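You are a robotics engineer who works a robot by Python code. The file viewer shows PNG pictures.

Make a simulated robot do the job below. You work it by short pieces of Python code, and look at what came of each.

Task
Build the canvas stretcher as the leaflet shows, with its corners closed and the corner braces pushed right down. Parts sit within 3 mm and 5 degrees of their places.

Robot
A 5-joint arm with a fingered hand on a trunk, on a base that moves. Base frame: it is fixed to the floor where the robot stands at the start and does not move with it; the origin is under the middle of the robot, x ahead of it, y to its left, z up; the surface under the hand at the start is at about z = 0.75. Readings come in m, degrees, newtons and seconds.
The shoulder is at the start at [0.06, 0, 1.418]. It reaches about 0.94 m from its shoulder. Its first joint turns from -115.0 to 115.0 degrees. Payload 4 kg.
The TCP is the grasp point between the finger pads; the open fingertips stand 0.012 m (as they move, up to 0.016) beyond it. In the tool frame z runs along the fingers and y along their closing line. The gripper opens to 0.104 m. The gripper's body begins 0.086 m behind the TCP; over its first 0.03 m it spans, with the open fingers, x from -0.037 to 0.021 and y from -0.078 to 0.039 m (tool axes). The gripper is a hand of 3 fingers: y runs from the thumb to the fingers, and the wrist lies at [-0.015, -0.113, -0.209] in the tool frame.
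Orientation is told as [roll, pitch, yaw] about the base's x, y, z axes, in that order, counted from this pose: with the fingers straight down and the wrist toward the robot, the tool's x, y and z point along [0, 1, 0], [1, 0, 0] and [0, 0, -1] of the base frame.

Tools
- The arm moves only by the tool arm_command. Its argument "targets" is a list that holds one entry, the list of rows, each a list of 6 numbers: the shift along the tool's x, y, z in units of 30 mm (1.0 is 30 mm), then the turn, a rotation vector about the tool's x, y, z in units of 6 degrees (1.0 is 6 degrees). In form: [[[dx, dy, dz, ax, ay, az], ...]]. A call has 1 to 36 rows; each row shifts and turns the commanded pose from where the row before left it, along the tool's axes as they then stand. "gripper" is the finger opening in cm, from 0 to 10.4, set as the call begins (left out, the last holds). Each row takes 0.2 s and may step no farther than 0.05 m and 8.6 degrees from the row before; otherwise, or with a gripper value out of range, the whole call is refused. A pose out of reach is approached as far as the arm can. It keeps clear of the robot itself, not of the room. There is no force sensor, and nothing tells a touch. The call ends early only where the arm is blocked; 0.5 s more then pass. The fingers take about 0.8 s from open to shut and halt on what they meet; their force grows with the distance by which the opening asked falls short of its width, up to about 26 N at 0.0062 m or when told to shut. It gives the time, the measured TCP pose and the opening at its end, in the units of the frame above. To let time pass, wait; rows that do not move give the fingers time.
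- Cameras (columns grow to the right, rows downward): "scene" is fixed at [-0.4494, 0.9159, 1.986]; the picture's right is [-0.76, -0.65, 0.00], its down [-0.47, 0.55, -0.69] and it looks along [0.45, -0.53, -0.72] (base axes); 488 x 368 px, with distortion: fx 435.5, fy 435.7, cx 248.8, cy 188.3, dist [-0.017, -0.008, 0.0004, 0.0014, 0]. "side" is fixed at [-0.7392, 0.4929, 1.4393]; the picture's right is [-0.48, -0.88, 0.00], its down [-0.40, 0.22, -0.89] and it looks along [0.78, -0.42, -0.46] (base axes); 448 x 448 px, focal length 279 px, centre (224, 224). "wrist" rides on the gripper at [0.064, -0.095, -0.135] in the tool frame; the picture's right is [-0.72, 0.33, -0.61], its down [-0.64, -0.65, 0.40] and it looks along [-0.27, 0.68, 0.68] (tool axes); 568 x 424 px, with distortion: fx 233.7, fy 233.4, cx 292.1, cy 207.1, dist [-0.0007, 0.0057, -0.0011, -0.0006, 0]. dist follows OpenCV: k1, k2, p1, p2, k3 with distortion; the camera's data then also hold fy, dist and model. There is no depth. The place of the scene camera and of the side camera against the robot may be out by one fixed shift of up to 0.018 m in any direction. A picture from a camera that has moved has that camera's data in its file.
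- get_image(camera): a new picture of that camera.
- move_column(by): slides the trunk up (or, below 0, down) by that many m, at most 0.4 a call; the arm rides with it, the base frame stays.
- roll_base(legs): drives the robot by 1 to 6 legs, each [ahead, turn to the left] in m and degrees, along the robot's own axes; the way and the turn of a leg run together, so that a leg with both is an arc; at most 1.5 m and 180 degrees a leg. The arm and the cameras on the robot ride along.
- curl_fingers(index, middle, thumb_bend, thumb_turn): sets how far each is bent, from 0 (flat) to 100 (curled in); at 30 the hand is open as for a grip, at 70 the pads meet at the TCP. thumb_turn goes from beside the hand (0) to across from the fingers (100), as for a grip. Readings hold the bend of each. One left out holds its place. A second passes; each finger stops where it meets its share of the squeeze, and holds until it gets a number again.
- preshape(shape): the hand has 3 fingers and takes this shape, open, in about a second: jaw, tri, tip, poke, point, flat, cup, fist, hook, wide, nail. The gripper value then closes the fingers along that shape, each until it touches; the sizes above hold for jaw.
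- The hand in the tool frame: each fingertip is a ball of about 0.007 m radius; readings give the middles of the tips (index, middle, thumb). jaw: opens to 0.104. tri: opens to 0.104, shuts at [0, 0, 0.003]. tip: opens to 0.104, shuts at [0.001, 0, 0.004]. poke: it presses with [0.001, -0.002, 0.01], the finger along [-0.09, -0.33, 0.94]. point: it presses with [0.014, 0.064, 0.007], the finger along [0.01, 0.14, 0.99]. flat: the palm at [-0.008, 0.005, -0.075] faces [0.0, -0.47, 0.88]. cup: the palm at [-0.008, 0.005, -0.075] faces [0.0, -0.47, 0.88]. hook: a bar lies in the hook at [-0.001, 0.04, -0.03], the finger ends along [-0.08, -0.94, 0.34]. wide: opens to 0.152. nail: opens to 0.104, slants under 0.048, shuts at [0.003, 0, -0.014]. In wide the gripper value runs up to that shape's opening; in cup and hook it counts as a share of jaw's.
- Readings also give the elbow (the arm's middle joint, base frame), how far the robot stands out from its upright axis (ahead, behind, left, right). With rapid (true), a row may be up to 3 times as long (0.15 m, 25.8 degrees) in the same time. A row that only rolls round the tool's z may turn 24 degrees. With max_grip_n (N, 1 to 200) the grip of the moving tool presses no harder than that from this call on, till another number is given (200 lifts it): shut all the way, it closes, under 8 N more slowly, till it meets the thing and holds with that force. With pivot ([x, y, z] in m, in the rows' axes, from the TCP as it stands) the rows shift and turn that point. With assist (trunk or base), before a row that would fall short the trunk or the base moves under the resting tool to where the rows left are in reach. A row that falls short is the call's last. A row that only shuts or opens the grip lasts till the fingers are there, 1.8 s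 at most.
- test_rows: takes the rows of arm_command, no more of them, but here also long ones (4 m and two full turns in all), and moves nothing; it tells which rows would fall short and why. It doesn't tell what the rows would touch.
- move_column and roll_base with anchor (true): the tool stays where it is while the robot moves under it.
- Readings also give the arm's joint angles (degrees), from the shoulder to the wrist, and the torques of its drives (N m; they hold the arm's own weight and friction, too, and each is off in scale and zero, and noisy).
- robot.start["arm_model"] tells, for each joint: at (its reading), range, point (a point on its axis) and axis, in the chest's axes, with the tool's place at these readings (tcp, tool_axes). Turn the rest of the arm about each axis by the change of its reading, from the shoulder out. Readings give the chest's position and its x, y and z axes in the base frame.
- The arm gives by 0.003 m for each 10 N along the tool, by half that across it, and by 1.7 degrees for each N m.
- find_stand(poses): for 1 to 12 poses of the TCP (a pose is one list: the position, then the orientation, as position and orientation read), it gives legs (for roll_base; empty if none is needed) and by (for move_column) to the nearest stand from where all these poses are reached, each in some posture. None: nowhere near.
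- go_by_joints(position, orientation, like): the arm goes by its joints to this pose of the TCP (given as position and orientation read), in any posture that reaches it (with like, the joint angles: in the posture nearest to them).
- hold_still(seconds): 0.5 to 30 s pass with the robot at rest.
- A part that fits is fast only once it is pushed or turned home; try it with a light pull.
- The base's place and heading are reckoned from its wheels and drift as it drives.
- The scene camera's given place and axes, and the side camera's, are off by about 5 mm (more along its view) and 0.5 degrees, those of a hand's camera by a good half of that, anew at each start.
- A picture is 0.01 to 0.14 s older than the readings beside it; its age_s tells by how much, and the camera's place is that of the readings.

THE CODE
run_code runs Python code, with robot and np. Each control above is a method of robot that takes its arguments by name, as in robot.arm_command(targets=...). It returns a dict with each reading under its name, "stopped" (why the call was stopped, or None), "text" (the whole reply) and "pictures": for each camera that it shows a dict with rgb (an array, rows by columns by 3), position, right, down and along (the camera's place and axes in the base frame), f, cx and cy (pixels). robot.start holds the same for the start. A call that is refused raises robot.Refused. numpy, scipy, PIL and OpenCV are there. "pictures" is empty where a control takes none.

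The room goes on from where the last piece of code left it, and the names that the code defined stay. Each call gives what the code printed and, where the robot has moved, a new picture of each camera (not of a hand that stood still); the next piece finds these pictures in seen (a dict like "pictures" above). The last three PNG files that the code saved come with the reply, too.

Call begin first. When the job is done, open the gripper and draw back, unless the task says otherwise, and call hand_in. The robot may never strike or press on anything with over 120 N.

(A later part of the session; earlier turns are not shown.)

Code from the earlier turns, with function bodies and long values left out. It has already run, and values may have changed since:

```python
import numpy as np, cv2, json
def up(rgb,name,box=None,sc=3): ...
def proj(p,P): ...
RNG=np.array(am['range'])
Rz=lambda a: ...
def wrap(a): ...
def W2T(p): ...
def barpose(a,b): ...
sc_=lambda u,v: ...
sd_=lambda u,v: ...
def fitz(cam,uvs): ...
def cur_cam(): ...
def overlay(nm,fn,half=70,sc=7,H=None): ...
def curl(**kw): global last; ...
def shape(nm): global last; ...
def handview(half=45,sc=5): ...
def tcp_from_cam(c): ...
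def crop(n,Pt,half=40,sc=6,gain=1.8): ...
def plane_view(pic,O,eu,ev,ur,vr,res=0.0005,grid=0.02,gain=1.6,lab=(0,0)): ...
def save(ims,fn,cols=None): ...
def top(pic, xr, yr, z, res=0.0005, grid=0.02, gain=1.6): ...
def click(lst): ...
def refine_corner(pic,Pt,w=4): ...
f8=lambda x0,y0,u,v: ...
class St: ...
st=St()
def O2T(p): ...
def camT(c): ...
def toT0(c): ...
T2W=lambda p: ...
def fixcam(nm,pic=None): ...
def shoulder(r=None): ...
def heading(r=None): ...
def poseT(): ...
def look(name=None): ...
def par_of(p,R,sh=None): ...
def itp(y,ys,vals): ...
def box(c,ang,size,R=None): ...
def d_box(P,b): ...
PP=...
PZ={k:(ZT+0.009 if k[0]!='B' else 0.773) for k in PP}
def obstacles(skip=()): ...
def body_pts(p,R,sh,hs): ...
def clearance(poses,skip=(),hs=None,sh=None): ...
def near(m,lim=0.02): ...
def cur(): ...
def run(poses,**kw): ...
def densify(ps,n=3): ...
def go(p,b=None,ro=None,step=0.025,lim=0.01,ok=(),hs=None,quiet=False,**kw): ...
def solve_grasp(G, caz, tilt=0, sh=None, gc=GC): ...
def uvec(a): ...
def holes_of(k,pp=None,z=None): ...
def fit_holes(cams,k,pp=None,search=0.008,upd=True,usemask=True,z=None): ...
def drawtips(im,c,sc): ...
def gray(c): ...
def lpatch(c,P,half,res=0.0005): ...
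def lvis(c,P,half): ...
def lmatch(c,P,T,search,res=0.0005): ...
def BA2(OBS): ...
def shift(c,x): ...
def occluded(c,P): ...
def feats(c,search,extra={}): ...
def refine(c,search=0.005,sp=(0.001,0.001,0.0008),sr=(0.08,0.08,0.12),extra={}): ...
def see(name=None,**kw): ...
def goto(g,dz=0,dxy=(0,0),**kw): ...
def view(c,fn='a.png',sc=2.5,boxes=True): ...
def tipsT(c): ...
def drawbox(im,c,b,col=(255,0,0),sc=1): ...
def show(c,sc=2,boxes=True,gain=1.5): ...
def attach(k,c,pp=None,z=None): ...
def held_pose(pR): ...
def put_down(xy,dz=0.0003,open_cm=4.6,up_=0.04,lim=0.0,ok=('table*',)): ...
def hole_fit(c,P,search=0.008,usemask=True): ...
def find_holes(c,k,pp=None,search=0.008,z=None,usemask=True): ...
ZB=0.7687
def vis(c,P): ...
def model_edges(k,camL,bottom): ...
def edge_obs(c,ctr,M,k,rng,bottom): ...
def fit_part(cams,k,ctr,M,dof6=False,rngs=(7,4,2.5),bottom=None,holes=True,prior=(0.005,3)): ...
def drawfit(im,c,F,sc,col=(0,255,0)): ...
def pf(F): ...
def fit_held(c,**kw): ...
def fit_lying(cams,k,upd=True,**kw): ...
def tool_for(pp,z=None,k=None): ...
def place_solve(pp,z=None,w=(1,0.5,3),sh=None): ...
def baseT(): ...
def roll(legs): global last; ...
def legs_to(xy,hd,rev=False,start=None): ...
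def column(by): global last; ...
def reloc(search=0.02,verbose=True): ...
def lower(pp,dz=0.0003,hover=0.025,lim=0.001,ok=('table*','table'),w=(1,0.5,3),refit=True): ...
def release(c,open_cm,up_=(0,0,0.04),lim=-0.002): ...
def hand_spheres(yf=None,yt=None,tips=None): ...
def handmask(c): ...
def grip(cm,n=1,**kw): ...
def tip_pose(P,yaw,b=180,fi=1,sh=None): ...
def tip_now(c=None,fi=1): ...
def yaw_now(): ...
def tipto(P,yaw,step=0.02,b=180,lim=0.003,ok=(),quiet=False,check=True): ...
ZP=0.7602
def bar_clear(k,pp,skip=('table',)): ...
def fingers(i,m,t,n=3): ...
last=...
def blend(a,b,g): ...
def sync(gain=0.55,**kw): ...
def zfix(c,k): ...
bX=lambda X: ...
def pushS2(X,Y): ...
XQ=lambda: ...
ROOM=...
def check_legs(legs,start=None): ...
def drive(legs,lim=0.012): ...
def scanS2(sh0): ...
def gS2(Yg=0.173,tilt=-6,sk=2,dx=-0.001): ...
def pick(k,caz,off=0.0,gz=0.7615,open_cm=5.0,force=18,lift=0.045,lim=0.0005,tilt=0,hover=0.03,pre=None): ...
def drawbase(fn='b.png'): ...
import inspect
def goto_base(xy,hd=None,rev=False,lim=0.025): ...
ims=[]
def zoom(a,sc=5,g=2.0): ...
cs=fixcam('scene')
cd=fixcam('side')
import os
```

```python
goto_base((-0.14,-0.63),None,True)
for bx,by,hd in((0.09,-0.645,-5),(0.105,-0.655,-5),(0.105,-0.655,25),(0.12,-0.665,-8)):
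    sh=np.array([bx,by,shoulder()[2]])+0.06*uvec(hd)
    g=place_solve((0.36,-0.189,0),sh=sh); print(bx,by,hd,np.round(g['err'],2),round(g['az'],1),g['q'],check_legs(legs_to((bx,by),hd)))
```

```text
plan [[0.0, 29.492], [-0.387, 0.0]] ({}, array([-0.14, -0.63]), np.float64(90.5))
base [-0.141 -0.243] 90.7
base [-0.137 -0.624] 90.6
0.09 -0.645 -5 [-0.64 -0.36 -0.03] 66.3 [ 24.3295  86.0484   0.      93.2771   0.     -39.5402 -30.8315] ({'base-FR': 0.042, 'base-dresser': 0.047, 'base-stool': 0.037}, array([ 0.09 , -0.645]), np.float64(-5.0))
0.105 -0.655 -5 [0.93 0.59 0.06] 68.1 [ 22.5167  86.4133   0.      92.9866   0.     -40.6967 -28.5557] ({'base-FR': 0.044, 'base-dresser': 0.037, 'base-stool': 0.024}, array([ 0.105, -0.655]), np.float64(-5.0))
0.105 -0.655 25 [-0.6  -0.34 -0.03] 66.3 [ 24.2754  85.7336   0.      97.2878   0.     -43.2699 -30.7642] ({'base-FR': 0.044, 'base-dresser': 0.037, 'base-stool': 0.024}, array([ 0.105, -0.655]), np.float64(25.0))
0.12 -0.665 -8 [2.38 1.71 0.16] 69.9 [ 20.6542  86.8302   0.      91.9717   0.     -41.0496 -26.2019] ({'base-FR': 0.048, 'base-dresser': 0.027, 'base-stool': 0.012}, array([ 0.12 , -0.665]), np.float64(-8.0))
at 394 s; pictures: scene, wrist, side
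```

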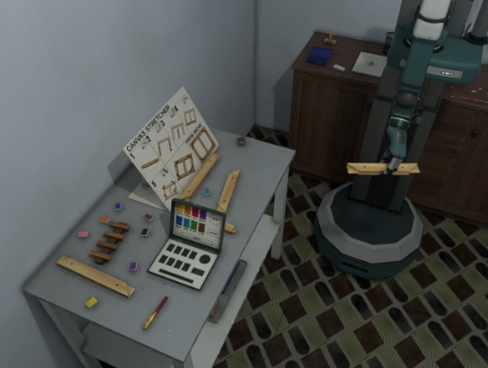

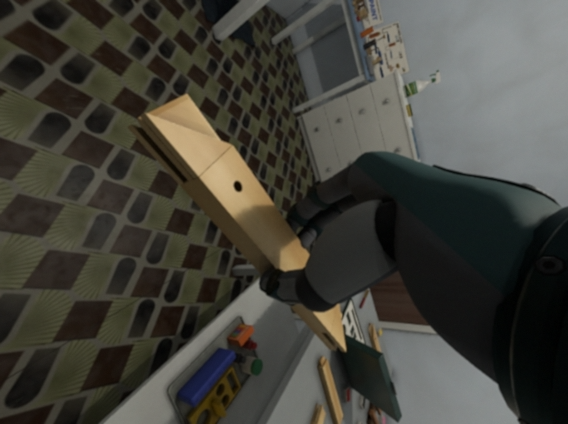

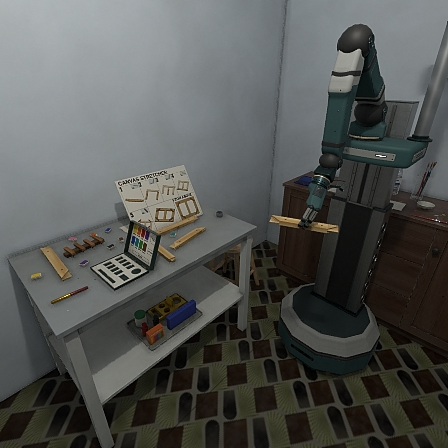

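```python
goto_base((0.092,-0.646),None,False,lim=0.02)
print(baseT(),st.cmd)
```

```text
plan [[0.0, -96.089], [0.23, 0.0]] ({'base-FR': 0.042, 'base-dresser': 0.046, 'base-stool': 0.035}, array([ 0.092, -0.646]), np.float64(-5.5))
base [-0.137 -0.625] -6.3
BASE STOPPED stopped in leg 1: the robot was blocked (the scanner: something stands in the base's way); the commanded pose is now the measured one
base [ 0.014 -0.64 ] -6.3
Traceback (most recent call last):
  File "code75", line 2, in <module>
    goto_base((0.092,-0.646),None,False,lim=0.02)
    ~~~~~~~~~^^^^^^^^^^^^^^^^^^^^^^^^^^^^^^^^^^^^
  File "code69", line 15, in goto_base
    if last['stopped']: raise RuntimeError('stopped')
                        ^^^^^^^^^^^^^^^^^^^^^^^^^^^^^
RuntimeError: stopped
at 404 s; pictures: scene, wrist, side
```

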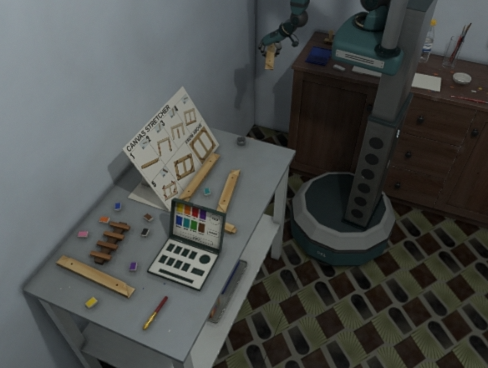

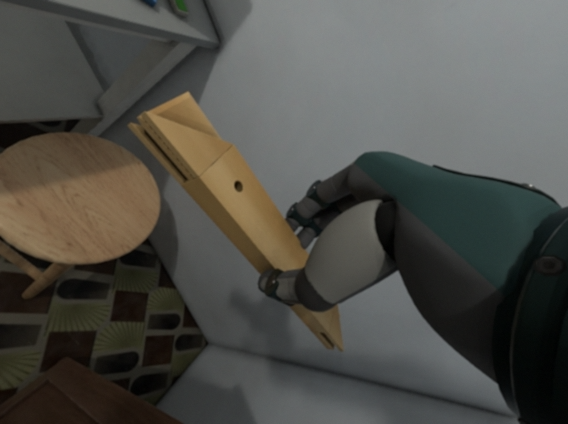

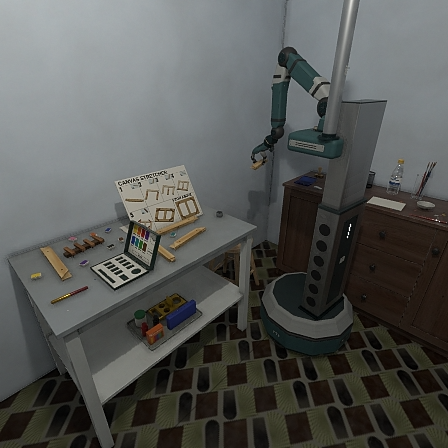

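```python
b,h=baseT(); ims=[]
for nm,sc,cr in(('scene',5,(140,290,250,420)),('side',5,(230,380,215,385))):
    cs=fixcam(nm); im=show(cs,sc,False,2.6)
    for r_,z in((0.286,0.185),(0.22,0.255),(0.286,0.0)):
        P=np.array([[b[0],b[1],z]])+r_*np.array([uvec(a) for a in range(0,360,6)])
        for u,v in (proj(cs,P)+0.5)*sc: cv2.circle(im,(int(u),int(v)),2,(255,0,0) if z else (255,255,0),-1)
    for k in('FR','dresser'): drawbox(im,cs,ROOM[k],(0,255,0),sc)
    ims.append(im[cr[0]*sc:cr[1]*sc,cr[2]*sc:cr[3]*sc])
save(ims,'b.png')
c=look(); save([top(c,(0.2,0.9),(-1.2,-0.2),0.0,0.0015,0.05,2.0)],'c.png')
```

```text
at 404 s; pictures: b.png, c.png
```

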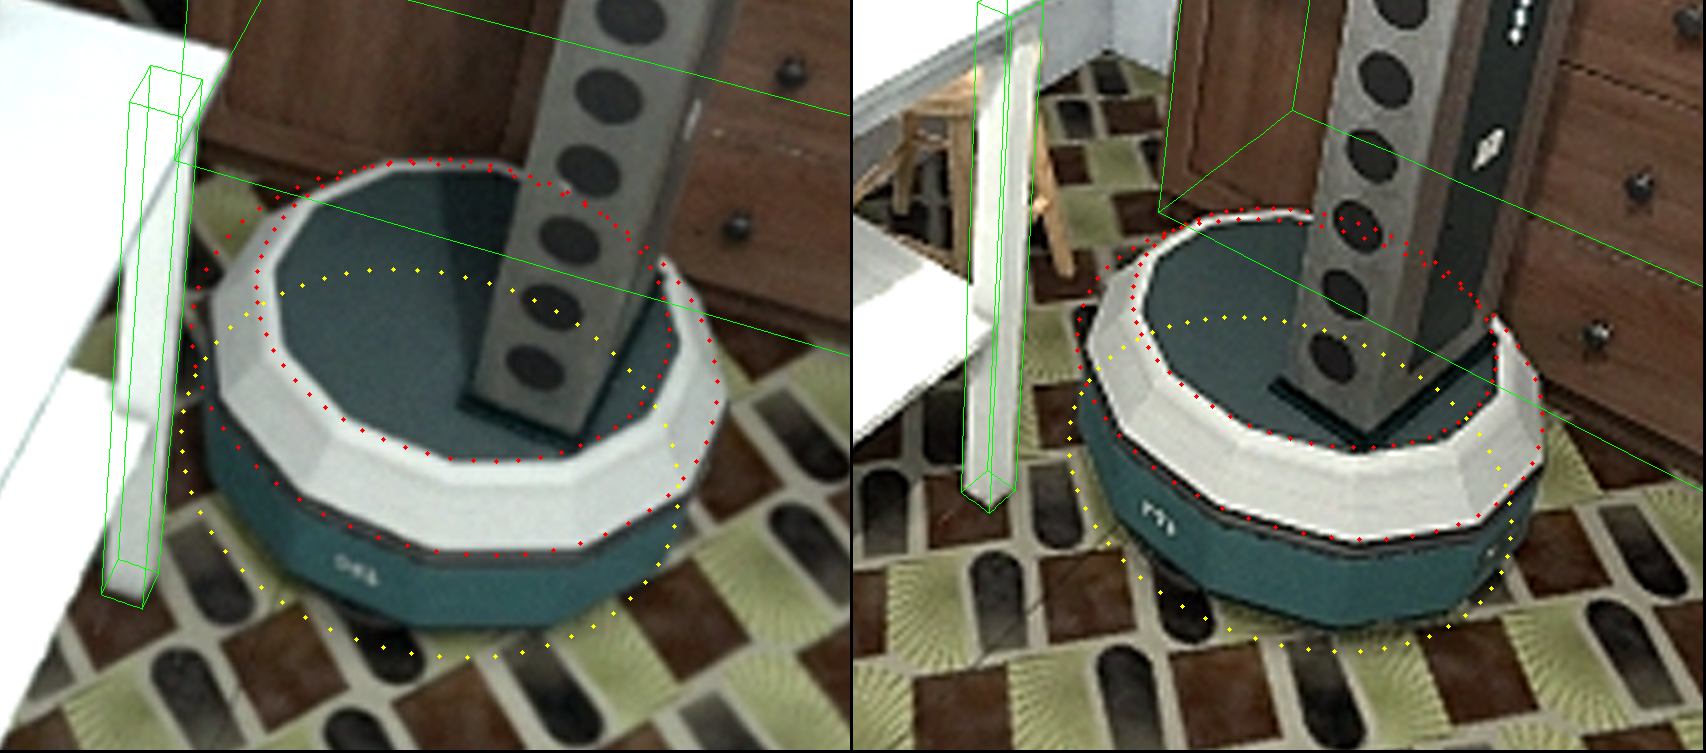

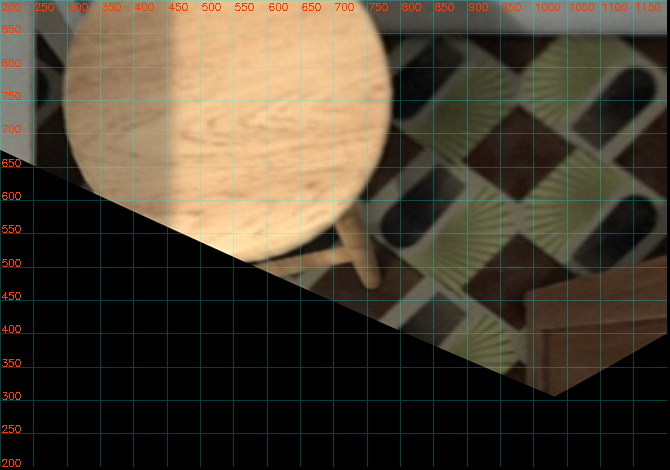

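```python
p,b_,ro=cur(); sh=shoulder(); print(p,b_,ro,sh)
```

```text
[ 0.4926 -0.6958  0.9871] 138.75048324881368 -30.698893245465175 [ 0.0738 -0.6467  1.3362]
at 404 s; pictures: none, as the robot has not moved
```

```python
def swing(az1,r=None,z=None,b=None,ro=None,**kw):
    p,b0,r0=cur(); sh=shoulder(); d=p[:2]-sh[:2]; a0=np.degrees(np.arctan2(d[1],d[0])); rr0=np.linalg.norm(d); r=r or rr0; z=z or p[2]; b=b or b0; ro=r0 if ro is None else ro
    n=int(abs(wrap(az1-a0))/25)+1
    for i in range(1,n+1):
        t=i/n; P=np.r_[sh[:2],0]+(rr0+(r-rr0)*t)*uvec(a0+wrap(az1-a0)*t); P[2]=p[2]+(z-p[2])*t
        go(P,b0+(b-b0)*t,r0+(ro-r0)*t,**kw)
swing(58,0.50,0.90)
c=reloc(0.03); print(baseT()); F=fit_held(c); print(held_pose(c['tcp']))
save([show(c,2)],'b.png')
```

```text
at [ 0.5066 -0.5318  0.958 ] b 138.8 ro -30.7 err mm [ 0.3 -2.4 -2. ] deg [-0.3 -0.1  0.1] w 0.0295 {}
at [ 0.4551 -0.3653  0.929 ] b 138.8 ro -30.7 err mm [-0.5 -2.2 -1. ] deg [0.  0.1 0.1] w 0.0295 {}
at [ 0.3388 -0.2227  0.9   ] b 138.8 ro -30.7 err mm [ 0.4  0.7 -0.8] deg [-0.1  0.1  0.2] w 0.0296 {}
reloc [-16.7   4.5   0.3] [-0.17 -0.08 -0.35] 12 0.1
reloc [0.4 0.2 0.1] [-0.18 -0.08 -0.01] 13 0.08
(array([-0.0046, -0.6331]), np.float64(-6.709739307656411))
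S1 [ 0.3246 -0.2154  0.8936] ang -7.17 tilt [0.15 0.18] n 94 1 med 0.07 sd [0.14 0.18 0.21 0.23 0.13 0.12]
(array([ 0.3246, -0.2154,  0.8936]), np.float64(-7.168862392268494), array([0.1529, 0.183 ]))
at 410 s; pictures: scene, wrist, side, b.png
```

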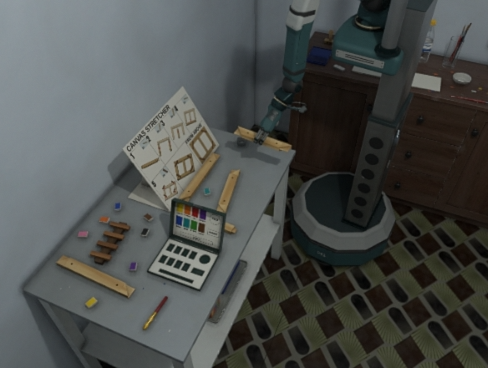

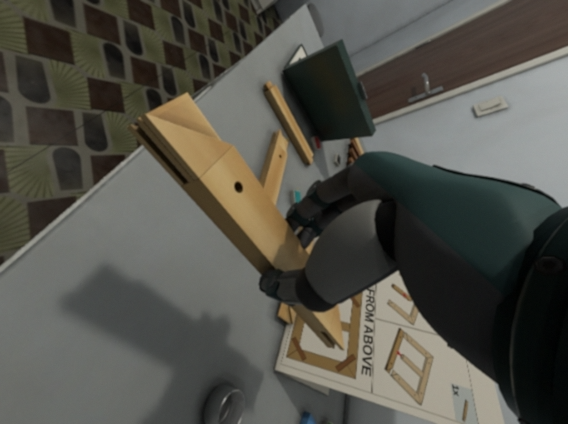

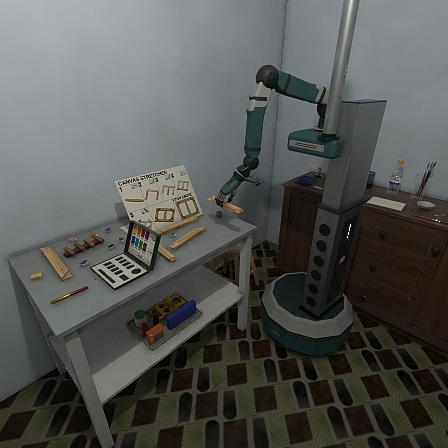

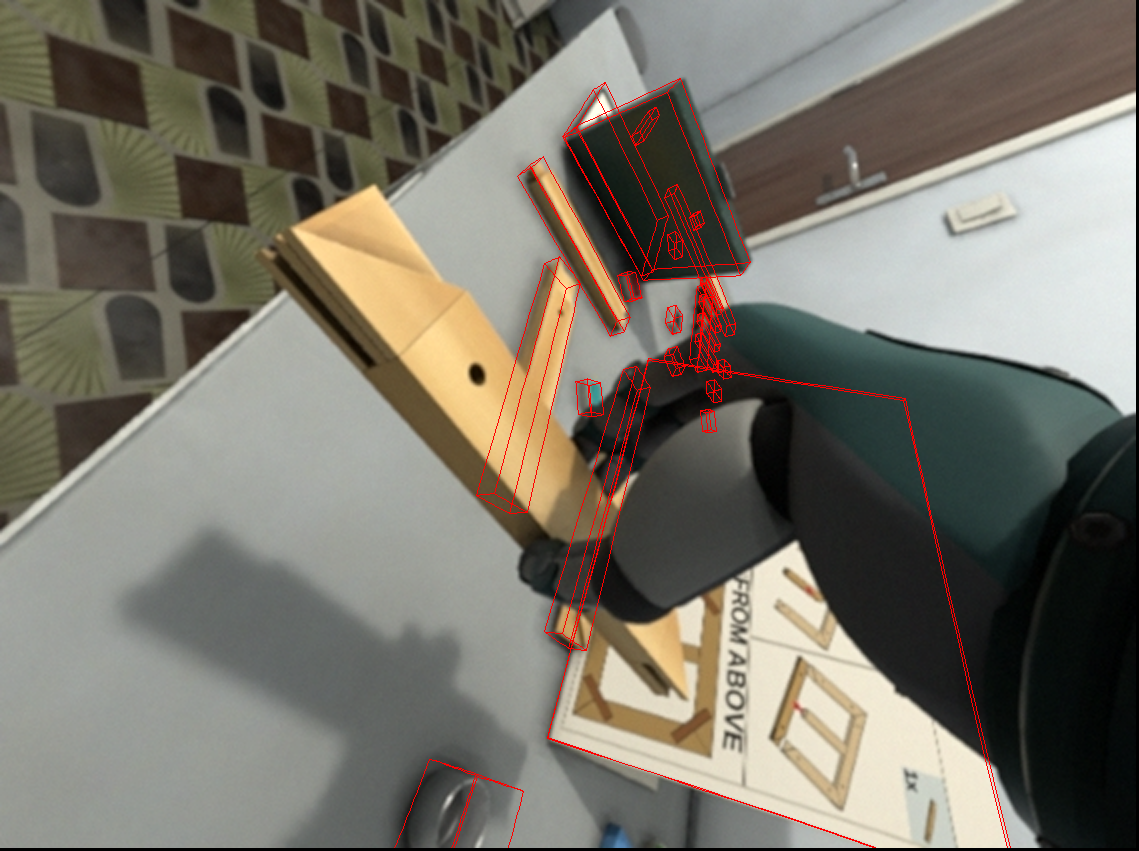

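```python
print(check_legs([(0,13),(0.065,0)]))
roll([(0,12)])
if not last['stopped']:
    roll([(0.065,0)])
c=reloc(0.02); print(baseT(),shoulder())
for X in(0.30,0.32,0.34,0.36):
    g=place_solve((X,-0.19,0)); print(X,np.round(g['err'],2),round(g['az'],1))
```

```text
({'base-FR': 0.04, 'base-dresser': 0.059}, array([ 0.06 , -0.626]), np.float64(6.3))
base [-0.006 -0.633] 5.5
base [ 0.06  -0.628] 5.4
reloc [-0.5 -0.5 -0.3] [ 0.06 -0.01  0.33] 16 0.09
reloc [ 0.   0.1 -0.3] [ 0.05 -0.01 -0.01] 15 0.08
(array([ 0.062, -0.63 ]), np.float64(5.751401792003374)) [ 0.1217 -0.624   1.3376]
0.3 [2.43 1.59 0.15] 68.2
0.32 [0.76 0.44 0.04] 66.2
0.34 [-1.01 -0.52 -0.05] 64.3
0.36 [-2.81 -1.29 -0.12] 62.4
at 413 s; pictures: scene, wrist, side
```

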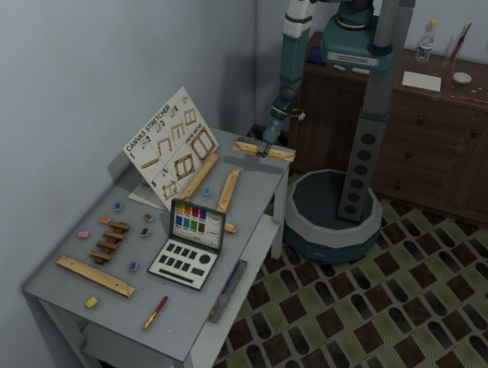

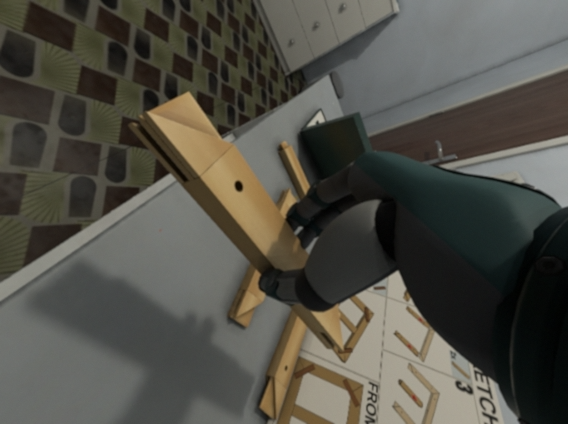

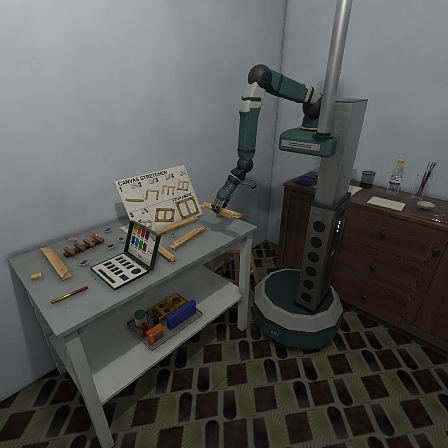

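```python
fit_held(c)
g=place_solve((0.329,-0.190,0)); goto(g,0.05); c=sync(); fit_held(c)
for k in('L2','S2'): F=fit_lying(c,k,False)
g=place_solve((0.329,-0.190,0)); print(g['err']); save([show(c,2)],'b.png')
```

```text
S1 [ 0.2928 -0.1517  0.8933] ang 4.41 tilt [0.39 0.71] n 97 1 med 0.08 sd [0.12 0.21 0.24 0.22 0.17 0.14]
at [ 0.3265 -0.1907  0.8153] b 140.1 ro -31.9 err mm [-0.   2.2  2.8] deg [-0.1  0.2 -0. ] w 0.0296 {}
S1 [ 0.3274 -0.1902  0.812 ] ang -0.08 tilt [ 0.23 -1.02] n 96 1 med 0.07 sd [0.12 0.19 0.23 0.22 0.15 0.13]
L2 [ 0.5263 -0.0552  0.7597] ang 88.66 tilt [-0.  0.] n 35 0 med 0.26 sd [1.77 1.04 0.01 0.   0.   0.9 ]
S2 [ 0.3833 -0.0288  0.7597] ang -81.37 tilt [-0.  0.] n 33 0 med 0.35 sd [0.5  1.65 0.01 0.   0.   0.39]
[-0.7255 -0.3925 -0.0369]
at 415 s; pictures: scene, wrist, side, b.png
```

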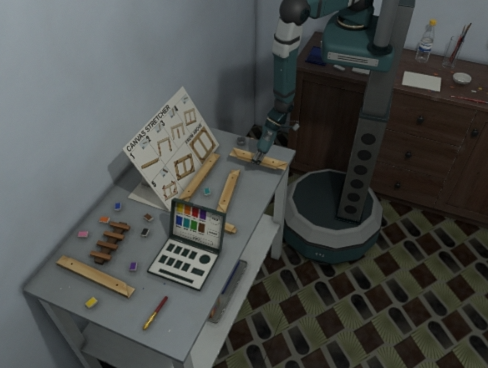

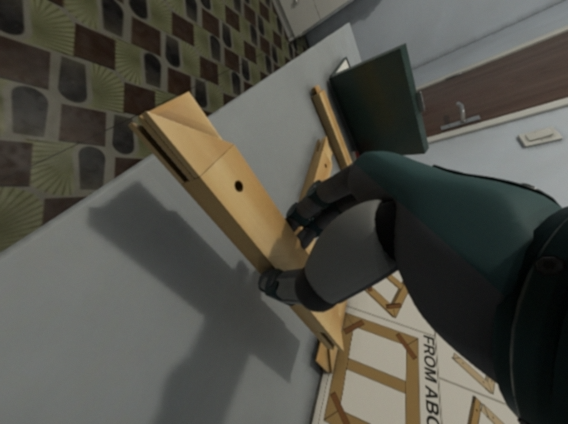

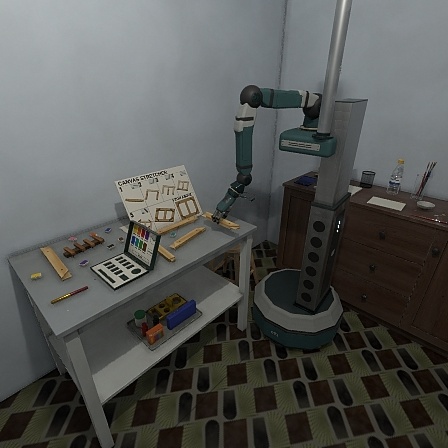

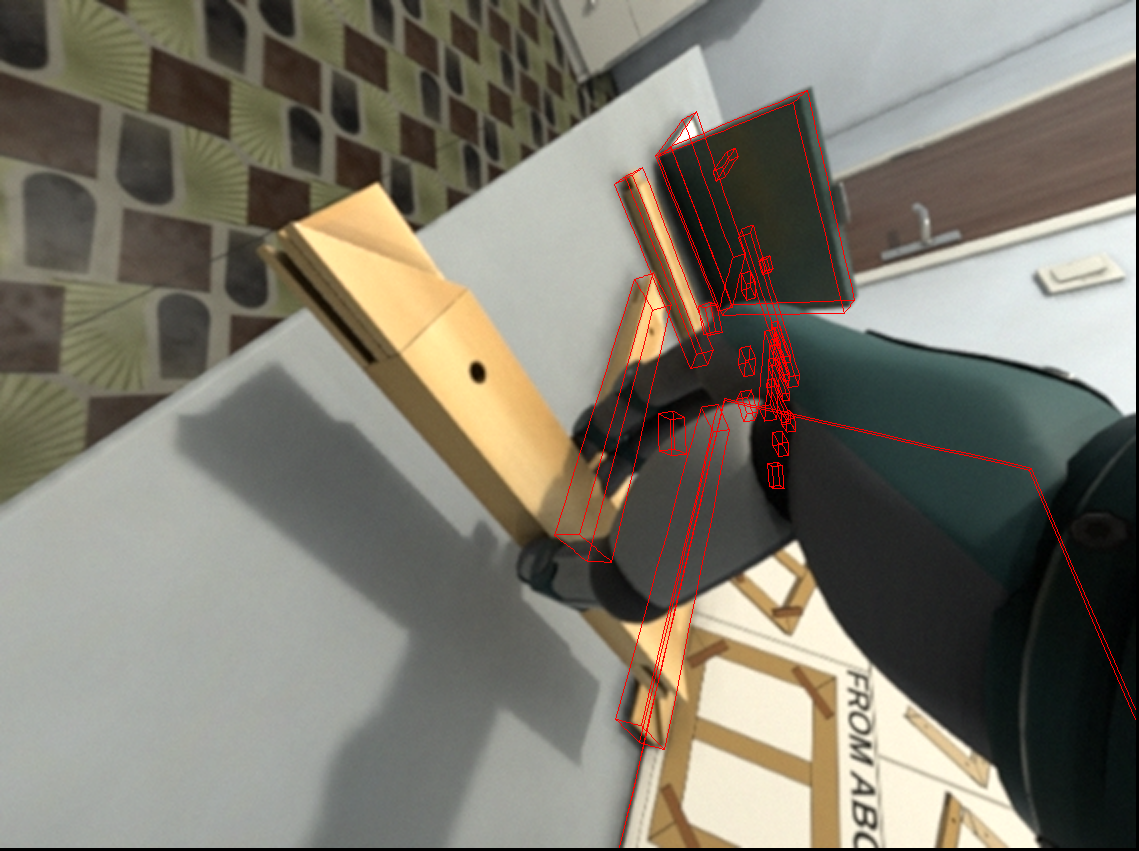

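```python
c=lower((0.330,-0.190,0))
c=release(c,5.2,(0,0,0.05))
F=fit_lying(c,'S1',True); save([show(c,2)],'b.png'); print(PP)
```

```text
orient err [-0.82 -0.44 -0.04] [-59.583   85.6066   0.      97.9212   0.     -43.6506 -31.9769]
at [ 0.3274 -0.1908  0.7908] b 139.9 ro -32.0 err mm [ 0.3 -0.8  0.8] deg [-0.2 -0.1  0.1] w 0.0296 {}
S1 [ 0.3308 -0.1921  0.7856] ang 0.08 tilt [ 0.48 -1.25] n 97 1 med 0.06 sd [0.12 0.18 0.21 0.22 0.13 0.12]
at [ 0.3275 -0.1905  0.7715] b 139.6 ro -32.0 err mm [-0.3  2.2  0.9] deg [-0.1  0.2  0.1] w 0.0296 {'table*': (0.0054, 'held'), 'table': (0.0079, 'itip')}
over [-0.2  2.2 -1.1] 3 (array([ 0.3297, -0.1878,  0.7649]), np.float64(-0.07728827059681778), array([ 0.3707, -0.9021]))
at [ 0.3275 -0.1905  0.7655] b 139.6 ro -32.0 err mm [-0.1 -0.4 -0.8] deg [-0.   0.1  0. ] w 0.0296 {'table*': (-0.0006, 'held'), 'table': (0.0019, 'itip')}
S1 [ 0.3298 -0.1894  0.759 ] ang -0.33 tilt [ 0.31 -0.09] n 96 1 med 0.12 sd [0.13 0.2  0.22 0.23 0.14 0.13]
down [-0.3  0.1 -0.7] [ 0.3298 -0.1894  0.759 ] -0.33384956377425 [ 0.3105 -0.093 ]
at [ 0.3274 -0.1904  0.8151] b 139.5 ro -31.9 err mm [ 1.   1.8 -2.6] deg [-0.1  0.  -0.1] w 0.0528 {'table': (0.0037, 'itip')}
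S1 [ 0.3286 -0.1925  0.7597] ang 0.35 tilt [-0. -0.] n 91 1 med 0.08 sd [0.13 0.06 0.01 0.   0.   0.05]
{'L2': [0.5235129072457686, -0.055526727622466215, 90.16529249701273], 'L1': [0.6284, 0.4937, 177.88], 'S1': [0.3285978634329932, -0.1924659429483554, 0.34764459683027066], 'S2': [0.3863140216104273, -0.03281545876450748, -79.41073980827495], 'CB': [0.3722561314043938, 0.13275686837142406, -4.405594456136203], 'B0': [0.651, 0.4255, 6.4], 'B1': [0.656, 0.381, 6.4], 'B2': [0.661, 0.336, 6.4], 'B3': [0.666, 0.291, 6.4]}
at 422 s; pictures: scene, wrist, side, b.png
```

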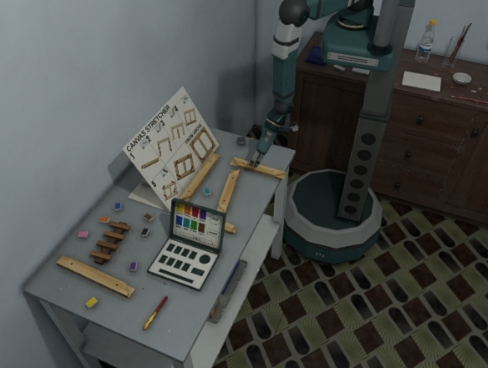

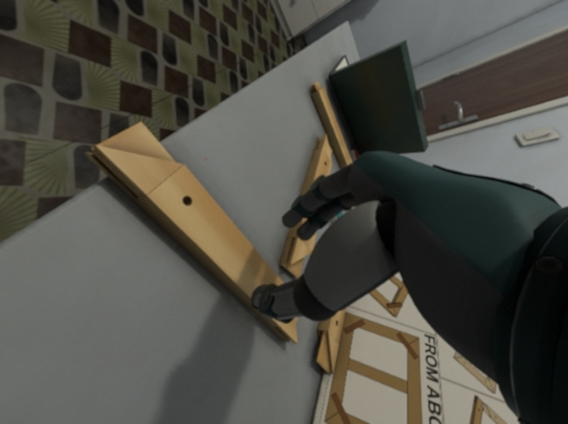

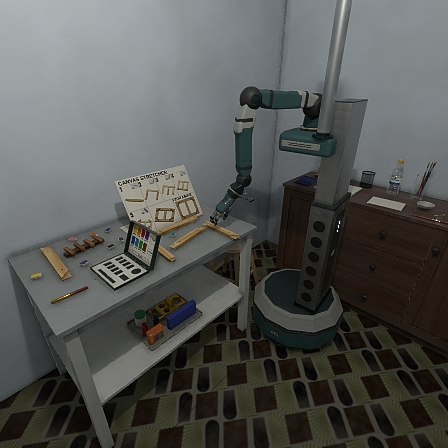

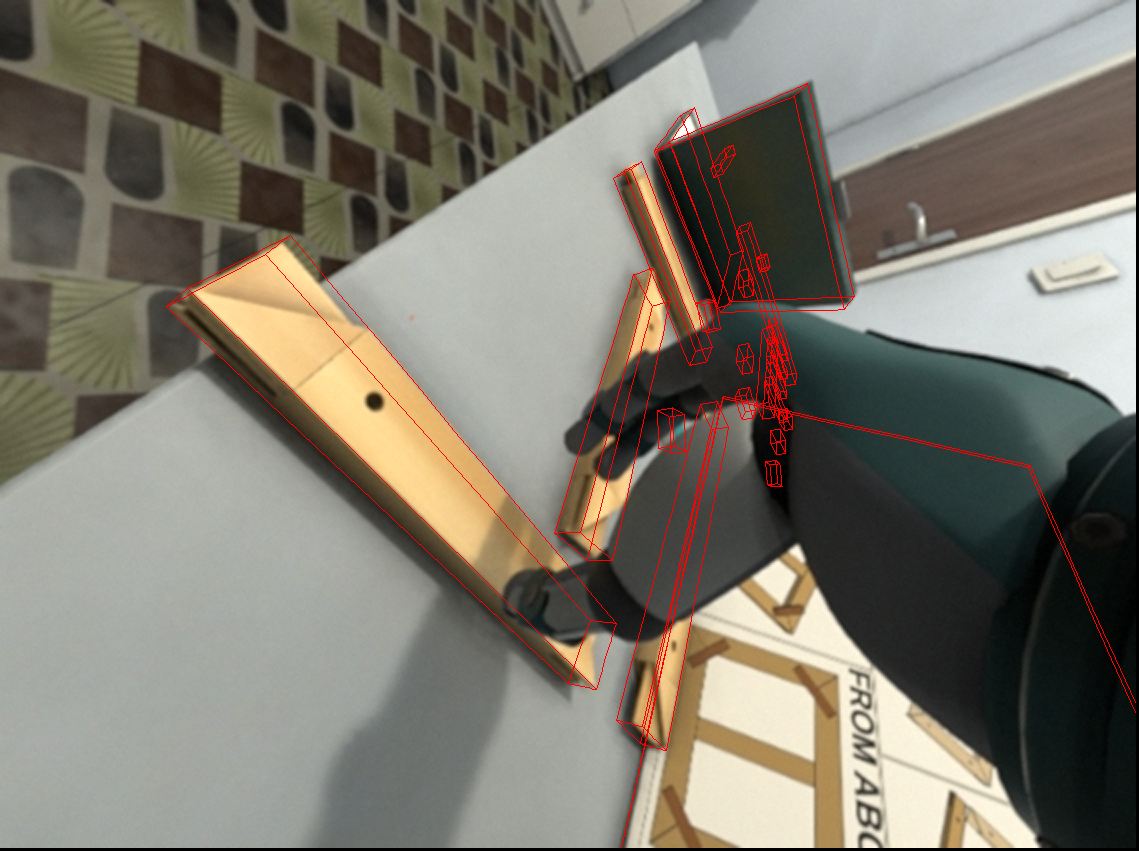

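```python
print(RNG)
go(st.cmd[0]+[0,0,0.04])
fingers(46,15,100)
tipto((0.40,-0.20,0.85),0,step=0.03)
c=sync(); print(c['n'],c['err'])
im=show(c,2,False)
for k in('L2','S1','S2'): drawfit(im,c,fit_lying(c,k,False),2)
save([im],'b.png')
```

```text
[[-112.  112.]
 [ -18.  155.]
 [   0.    0.]
 [   2.  147.]
 [   0.    0.]
 [-115.  115.]
 [-172.  172.]]
at [ 0.3279 -0.1899  0.8543] b 139.6 ro -31.9 err mm [ 0.6  0.9 -0.6] deg [0.  0.1 0.1] w 0.0528 {}
[46.0, 15.0, 100.0, 89.0] [[0.0066, 0.0383, 0.0039], [-0.0106, 0.0839, -0.0023], [-0.0014, 0.0235, -0.0131]] [0.0262 0.0487 0.0037]
tip [ 0.4  -0.2   0.85] err [ 1.6  1.7 -0. ] {}
10 [1.7254 0.2304 0.1538]
L2 [ 0.5227 -0.0551  0.7597] ang 90.20 tilt [0. 0.] n 99 1 med 0.25 sd [0.1  0.23 0.01 0.   0.   0.09]
S1 [ 0.3286 -0.1925  0.7597] ang 0.36 tilt [-0. -0.] n 92 1 med 0.05 sd [0.16 0.08 0.01 0.   0.   0.08]
S2 [ 0.3861 -0.0328  0.7597] ang -79.45 tilt [0. 0.] n 118 2 med 0.09 sd [0.06 0.15 0.01 0.   0.   0.05]
at 432 s; pictures: scene, wrist, side, b.png
```

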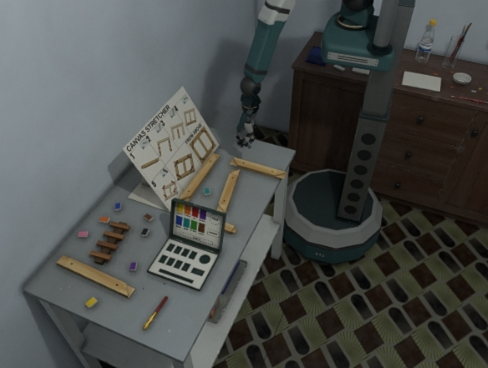

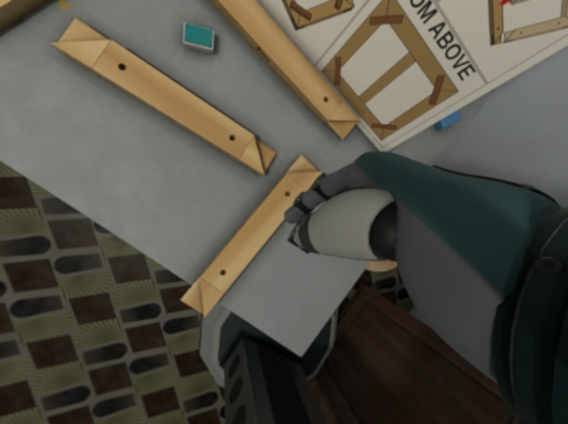

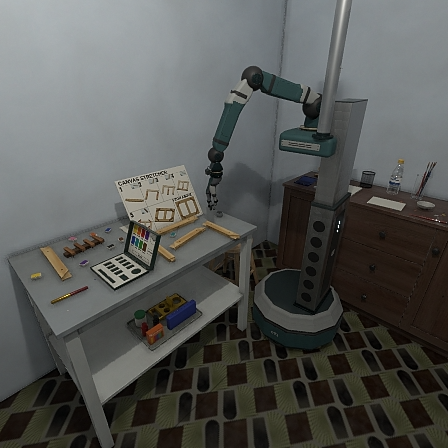

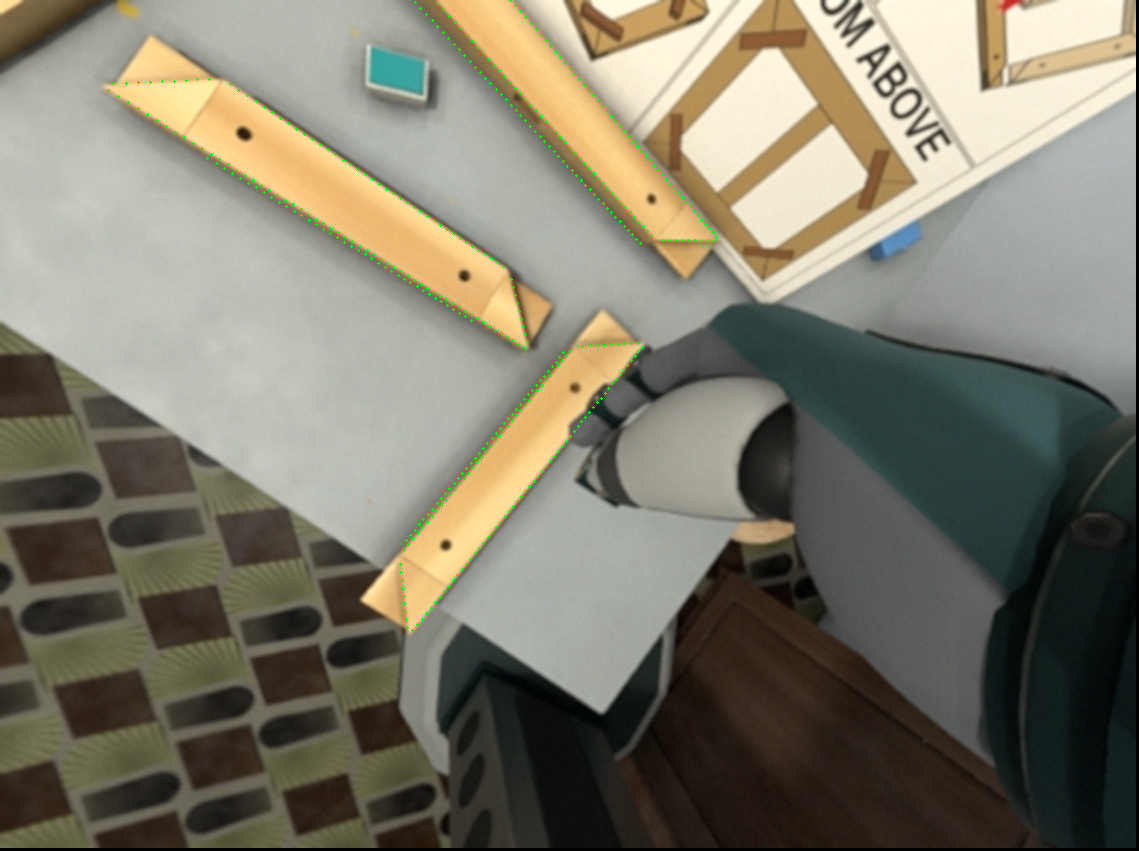

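```python
def upd(c,ks,**kw):
    out={}
    for k in ks:
        F=fit_part(c,k,[PP[k][0],PP[k][1],PZ[k]],Rz(PP[k][2]),False,**kw); pf(F); out[k]=F
        if F['n']>30 and F['med']<0.35: PP[k]=[float(F['ctr'][0]),float(F['ctr'][1]),float(F['ang'])]
        else: print('  (not updated)')
    return out
def ptl(k,u,v,z=None):
    x,y,a=PP[k]; P=np.array([x,y,ZP if z is None else z])+u*uvec(a)+v*uvec(a+90); return P
def descend(P,yaw,hz=0.03,lim=0.002,ok=(),b=180):
    P=np.array(P,float); t=tip_now(); zt=max(t[2],P[2]+hz)
    if t[2]<zt-0.002: tipto(np.r_[t[:2],zt],yaw_now(),b=cur()[1],check=False,quiet=True)
    tipto(np.r_[P[:2],zt],yaw,0.03,b=b,quiet=True); 
    if zt>P[2]+hz+0.002: tipto(P+[0,0,hz],yaw,0.02,b=b,quiet=True)
    c=sync()
    tipto(P+[0,0,0.012],yaw,0.01,b=b,lim=lim,ok=ok,quiet=True); c=sync()
    tipto(P,yaw,0.006,b=b,lim=min(lim,0.0015),ok=ok,quiet=True); c=sync(); print('tip at',np.round(tip_now(c),4),'n',c['n']); return c
upd(c,['S1'])
c=descend(ptl('S1',-0.134,0),0)
upd(c,['S1']); view(c,'a.png',2,False)
```

```text
S1 [ 0.3286 -0.1925  0.7597] ang 0.36 tilt [-0. -0.] n 92 1 med 0.05 sd [0.16 0.08 0.01 0.   0.   0.08]
tip at [ 0.1946 -0.1919  0.7604] n 0
S1 [ 0.3284 -0.1907  0.7597] ang 0.42 tilt [ 0. -0.] n 94 2 med 0.07 sd [0.16 0.06 0.01 0.   0.   0.06]
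at 437 s; pictures: scene, wrist, side, a.png
```

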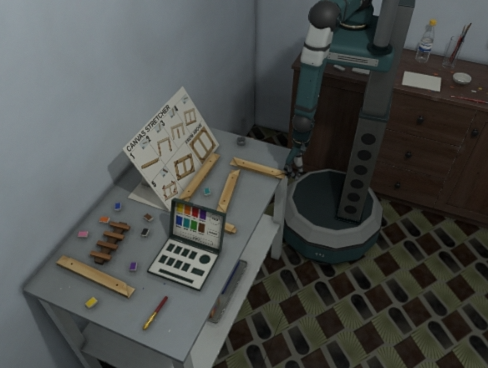

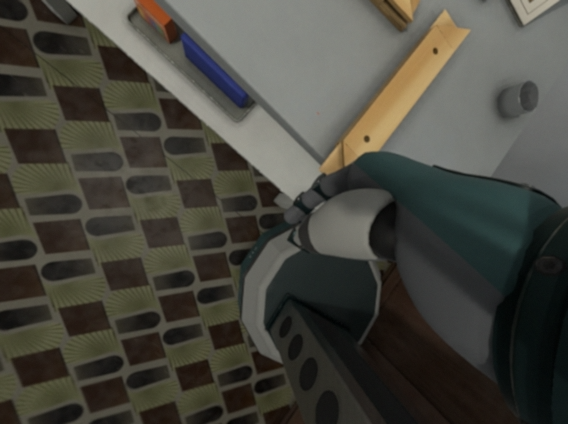

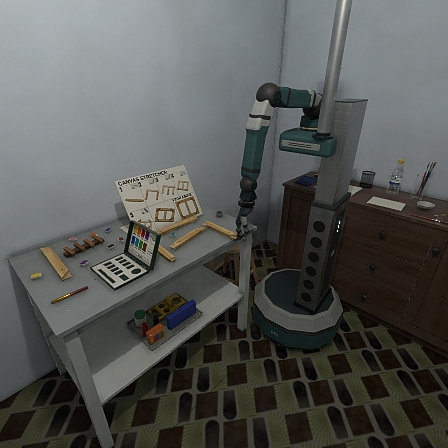

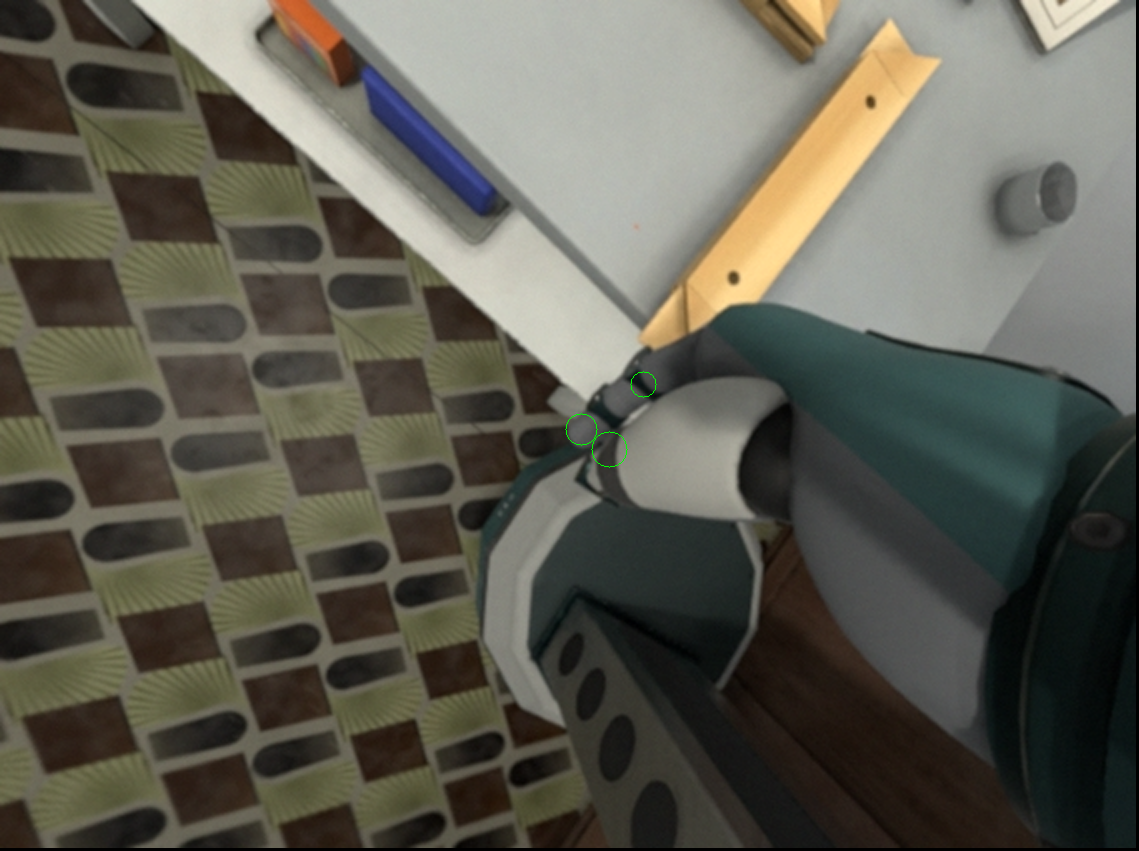

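```python
def pushby(d,k,yaw=None,step=0.005,ks=(),b=180,pred=None):
    yaw=yaw_now() if yaw is None else yaw; d=np.r_[d,0][:3]; P=tip_now()+d; P[2]=ZP
    tipto(P,yaw,step,b=b,check=False,quiet=True); c=sync(); st.tips=np.array(last['fingertips']) if False else st.tips
    if pred is not None: PP[k]=[PP[k][0]+pred[0],PP[k][1]+pred[1],PP[k][2]+(pred[2] if len(pred)>2 else 0)]
    print('tip',np.round(tip_now(c),4),'n',c['n'],'bend',last['bend']); upd(c,[k]); 
    for kk in ks: pf(fit_part(c,kk,[PP[kk][0],PP[kk][1],PZ[kk]],Rz(PP[kk][2]),False))
    return c
c=pushby((0.025,0),'S1',0,pred=(0.016,0))
c=pushby((0.022,0),'S1',0,pred=(0.022,0),ks=('L2','S2'))
view(c,'a.png',2,False)
```

```text
tip [ 0.2186 -0.1915  0.7607] n 0 bend [46.0, 15.0, 100.0, 90.0]
S1 [ 0.3485 -0.1906  0.7597] ang 0.42 tilt [ 0. -0.] n 89 1 med 0.06 sd [0.17 0.06 0.01 0.   0.   0.06]
tip [ 0.2406 -0.1917  0.7574] n 0 bend [46.0, 16.0, 100.0, 90.0]
S1 [ 0.3674 -0.1894  0.7597] ang 0.78 tilt [-0.  0.] n 91 1 med 0.06 sd [0.17 0.06 0.01 0.   0.   0.07]
Traceback (most recent call last):
  File "code86", line 10, in <module>
    c=pushby((0.022,0),'S1',0,pred=(0.022,0),ks=('L2','S2'))
  File "code86", line 7, in pushby
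    for kk in ks: pf(fit_part(c,kk,[PP[kk][0],PP[kk][1],PZ[kk]],Rz(PP[kk][2]),False))
                     ~~~~~~~~^^^^^^^^^^^^^^^^^^^^^^^^^^^^^^^^^^^^^^^^^^^^^^^^^^^^^^^
  File "code34", line 70, in fit_part
    ctr,M=mk(x); r=f(x,True); sd=np.sqrt(np.diag(np.linalg.inv(sol.jac.T@sol.jac)))
                   ~^^^^^^^^
  File "code34", line 68, in f
    return np.concatenate(r+([] if raw else [x[:3]/sp,x[3:]/sr]))
           ~~~~~~~~~~~~~~^^^^^^^^^^^^^^^^^^^^^^^^^^^^^^^^^^^^^^^^
ValueError: need at least one array to concatenate
at 440 s; pictures: scene, wrist, side
```

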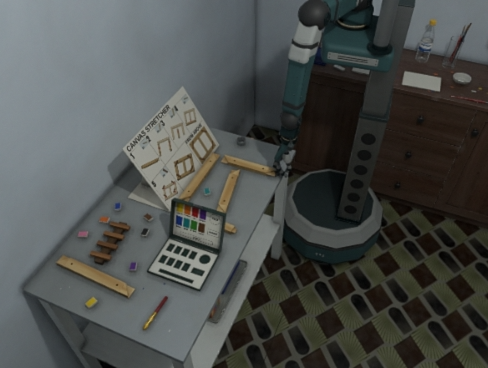

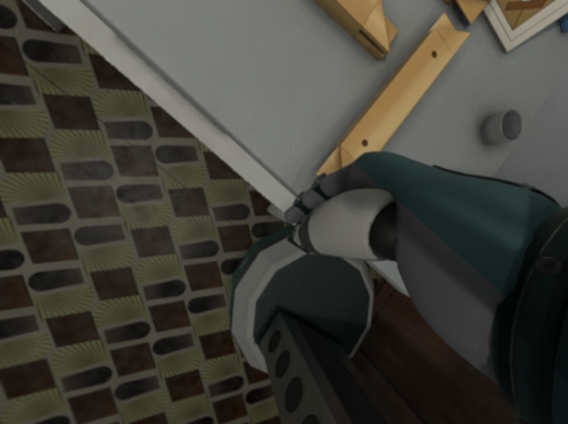

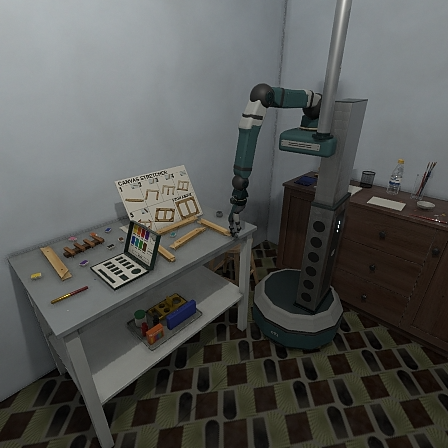

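```python
def leave(d,dz=0.03):
    P=tip_now(); y=yaw_now(); b=cur()[1]
    tipto(P+[d[0],d[1],0.002],y,0.006,b=b,check=False,quiet=True); tipto(P+[d[0],d[1],dz],y,0.015,b=b,check=False,quiet=True)
def cornerview(c,O,ang=0,R=0.045,z=ZB,res=0.00012,gain=1.5,grid=0.01):
    return top(c,(O[0]-R,O[0]+R),(O[1]-R,O[1]+R),z,res,grid,gain)
leave((-0.006,0),0.035)
tipto((0.47,-0.235,0.795),0,0.03); c=sync(); print(c['n'],c['err'])
Fs=upd(c,['S1','L2','S2'])
im=show(c,2,False)
for F in Fs.values(): drawfit(im,c,F,2)
save([im,cornerview(c,(0.5,-0.188),R=0.05)],'b.png')
```

```text
tip [ 0.47  -0.235  0.795] err [ 0.  -1.6 -1. ] {}
4 [-0.5385 -2.9119 -1.4977]
S1 [ 0.3726 -0.1916  0.7597] ang 0.56 tilt [ 0. -0.] n 118 2 med 0.14 sd [0.11 0.05 0.01 0.   0.   0.04]
L2 [ 0.5227 -0.0547  0.7597] ang 90.02 tilt [0. 0.] n 80 1 med 0.18 sd [0.11 0.21 0.01 0.   0.   0.09]
S2 [ 0.386  -0.0319  0.7597] ang -79.51 tilt [0. 0.] n 78 1 med 0.13 sd [0.07 0.11 0.01 0.   0.   0.07]
at 444 s; pictures: scene, wrist, side
```

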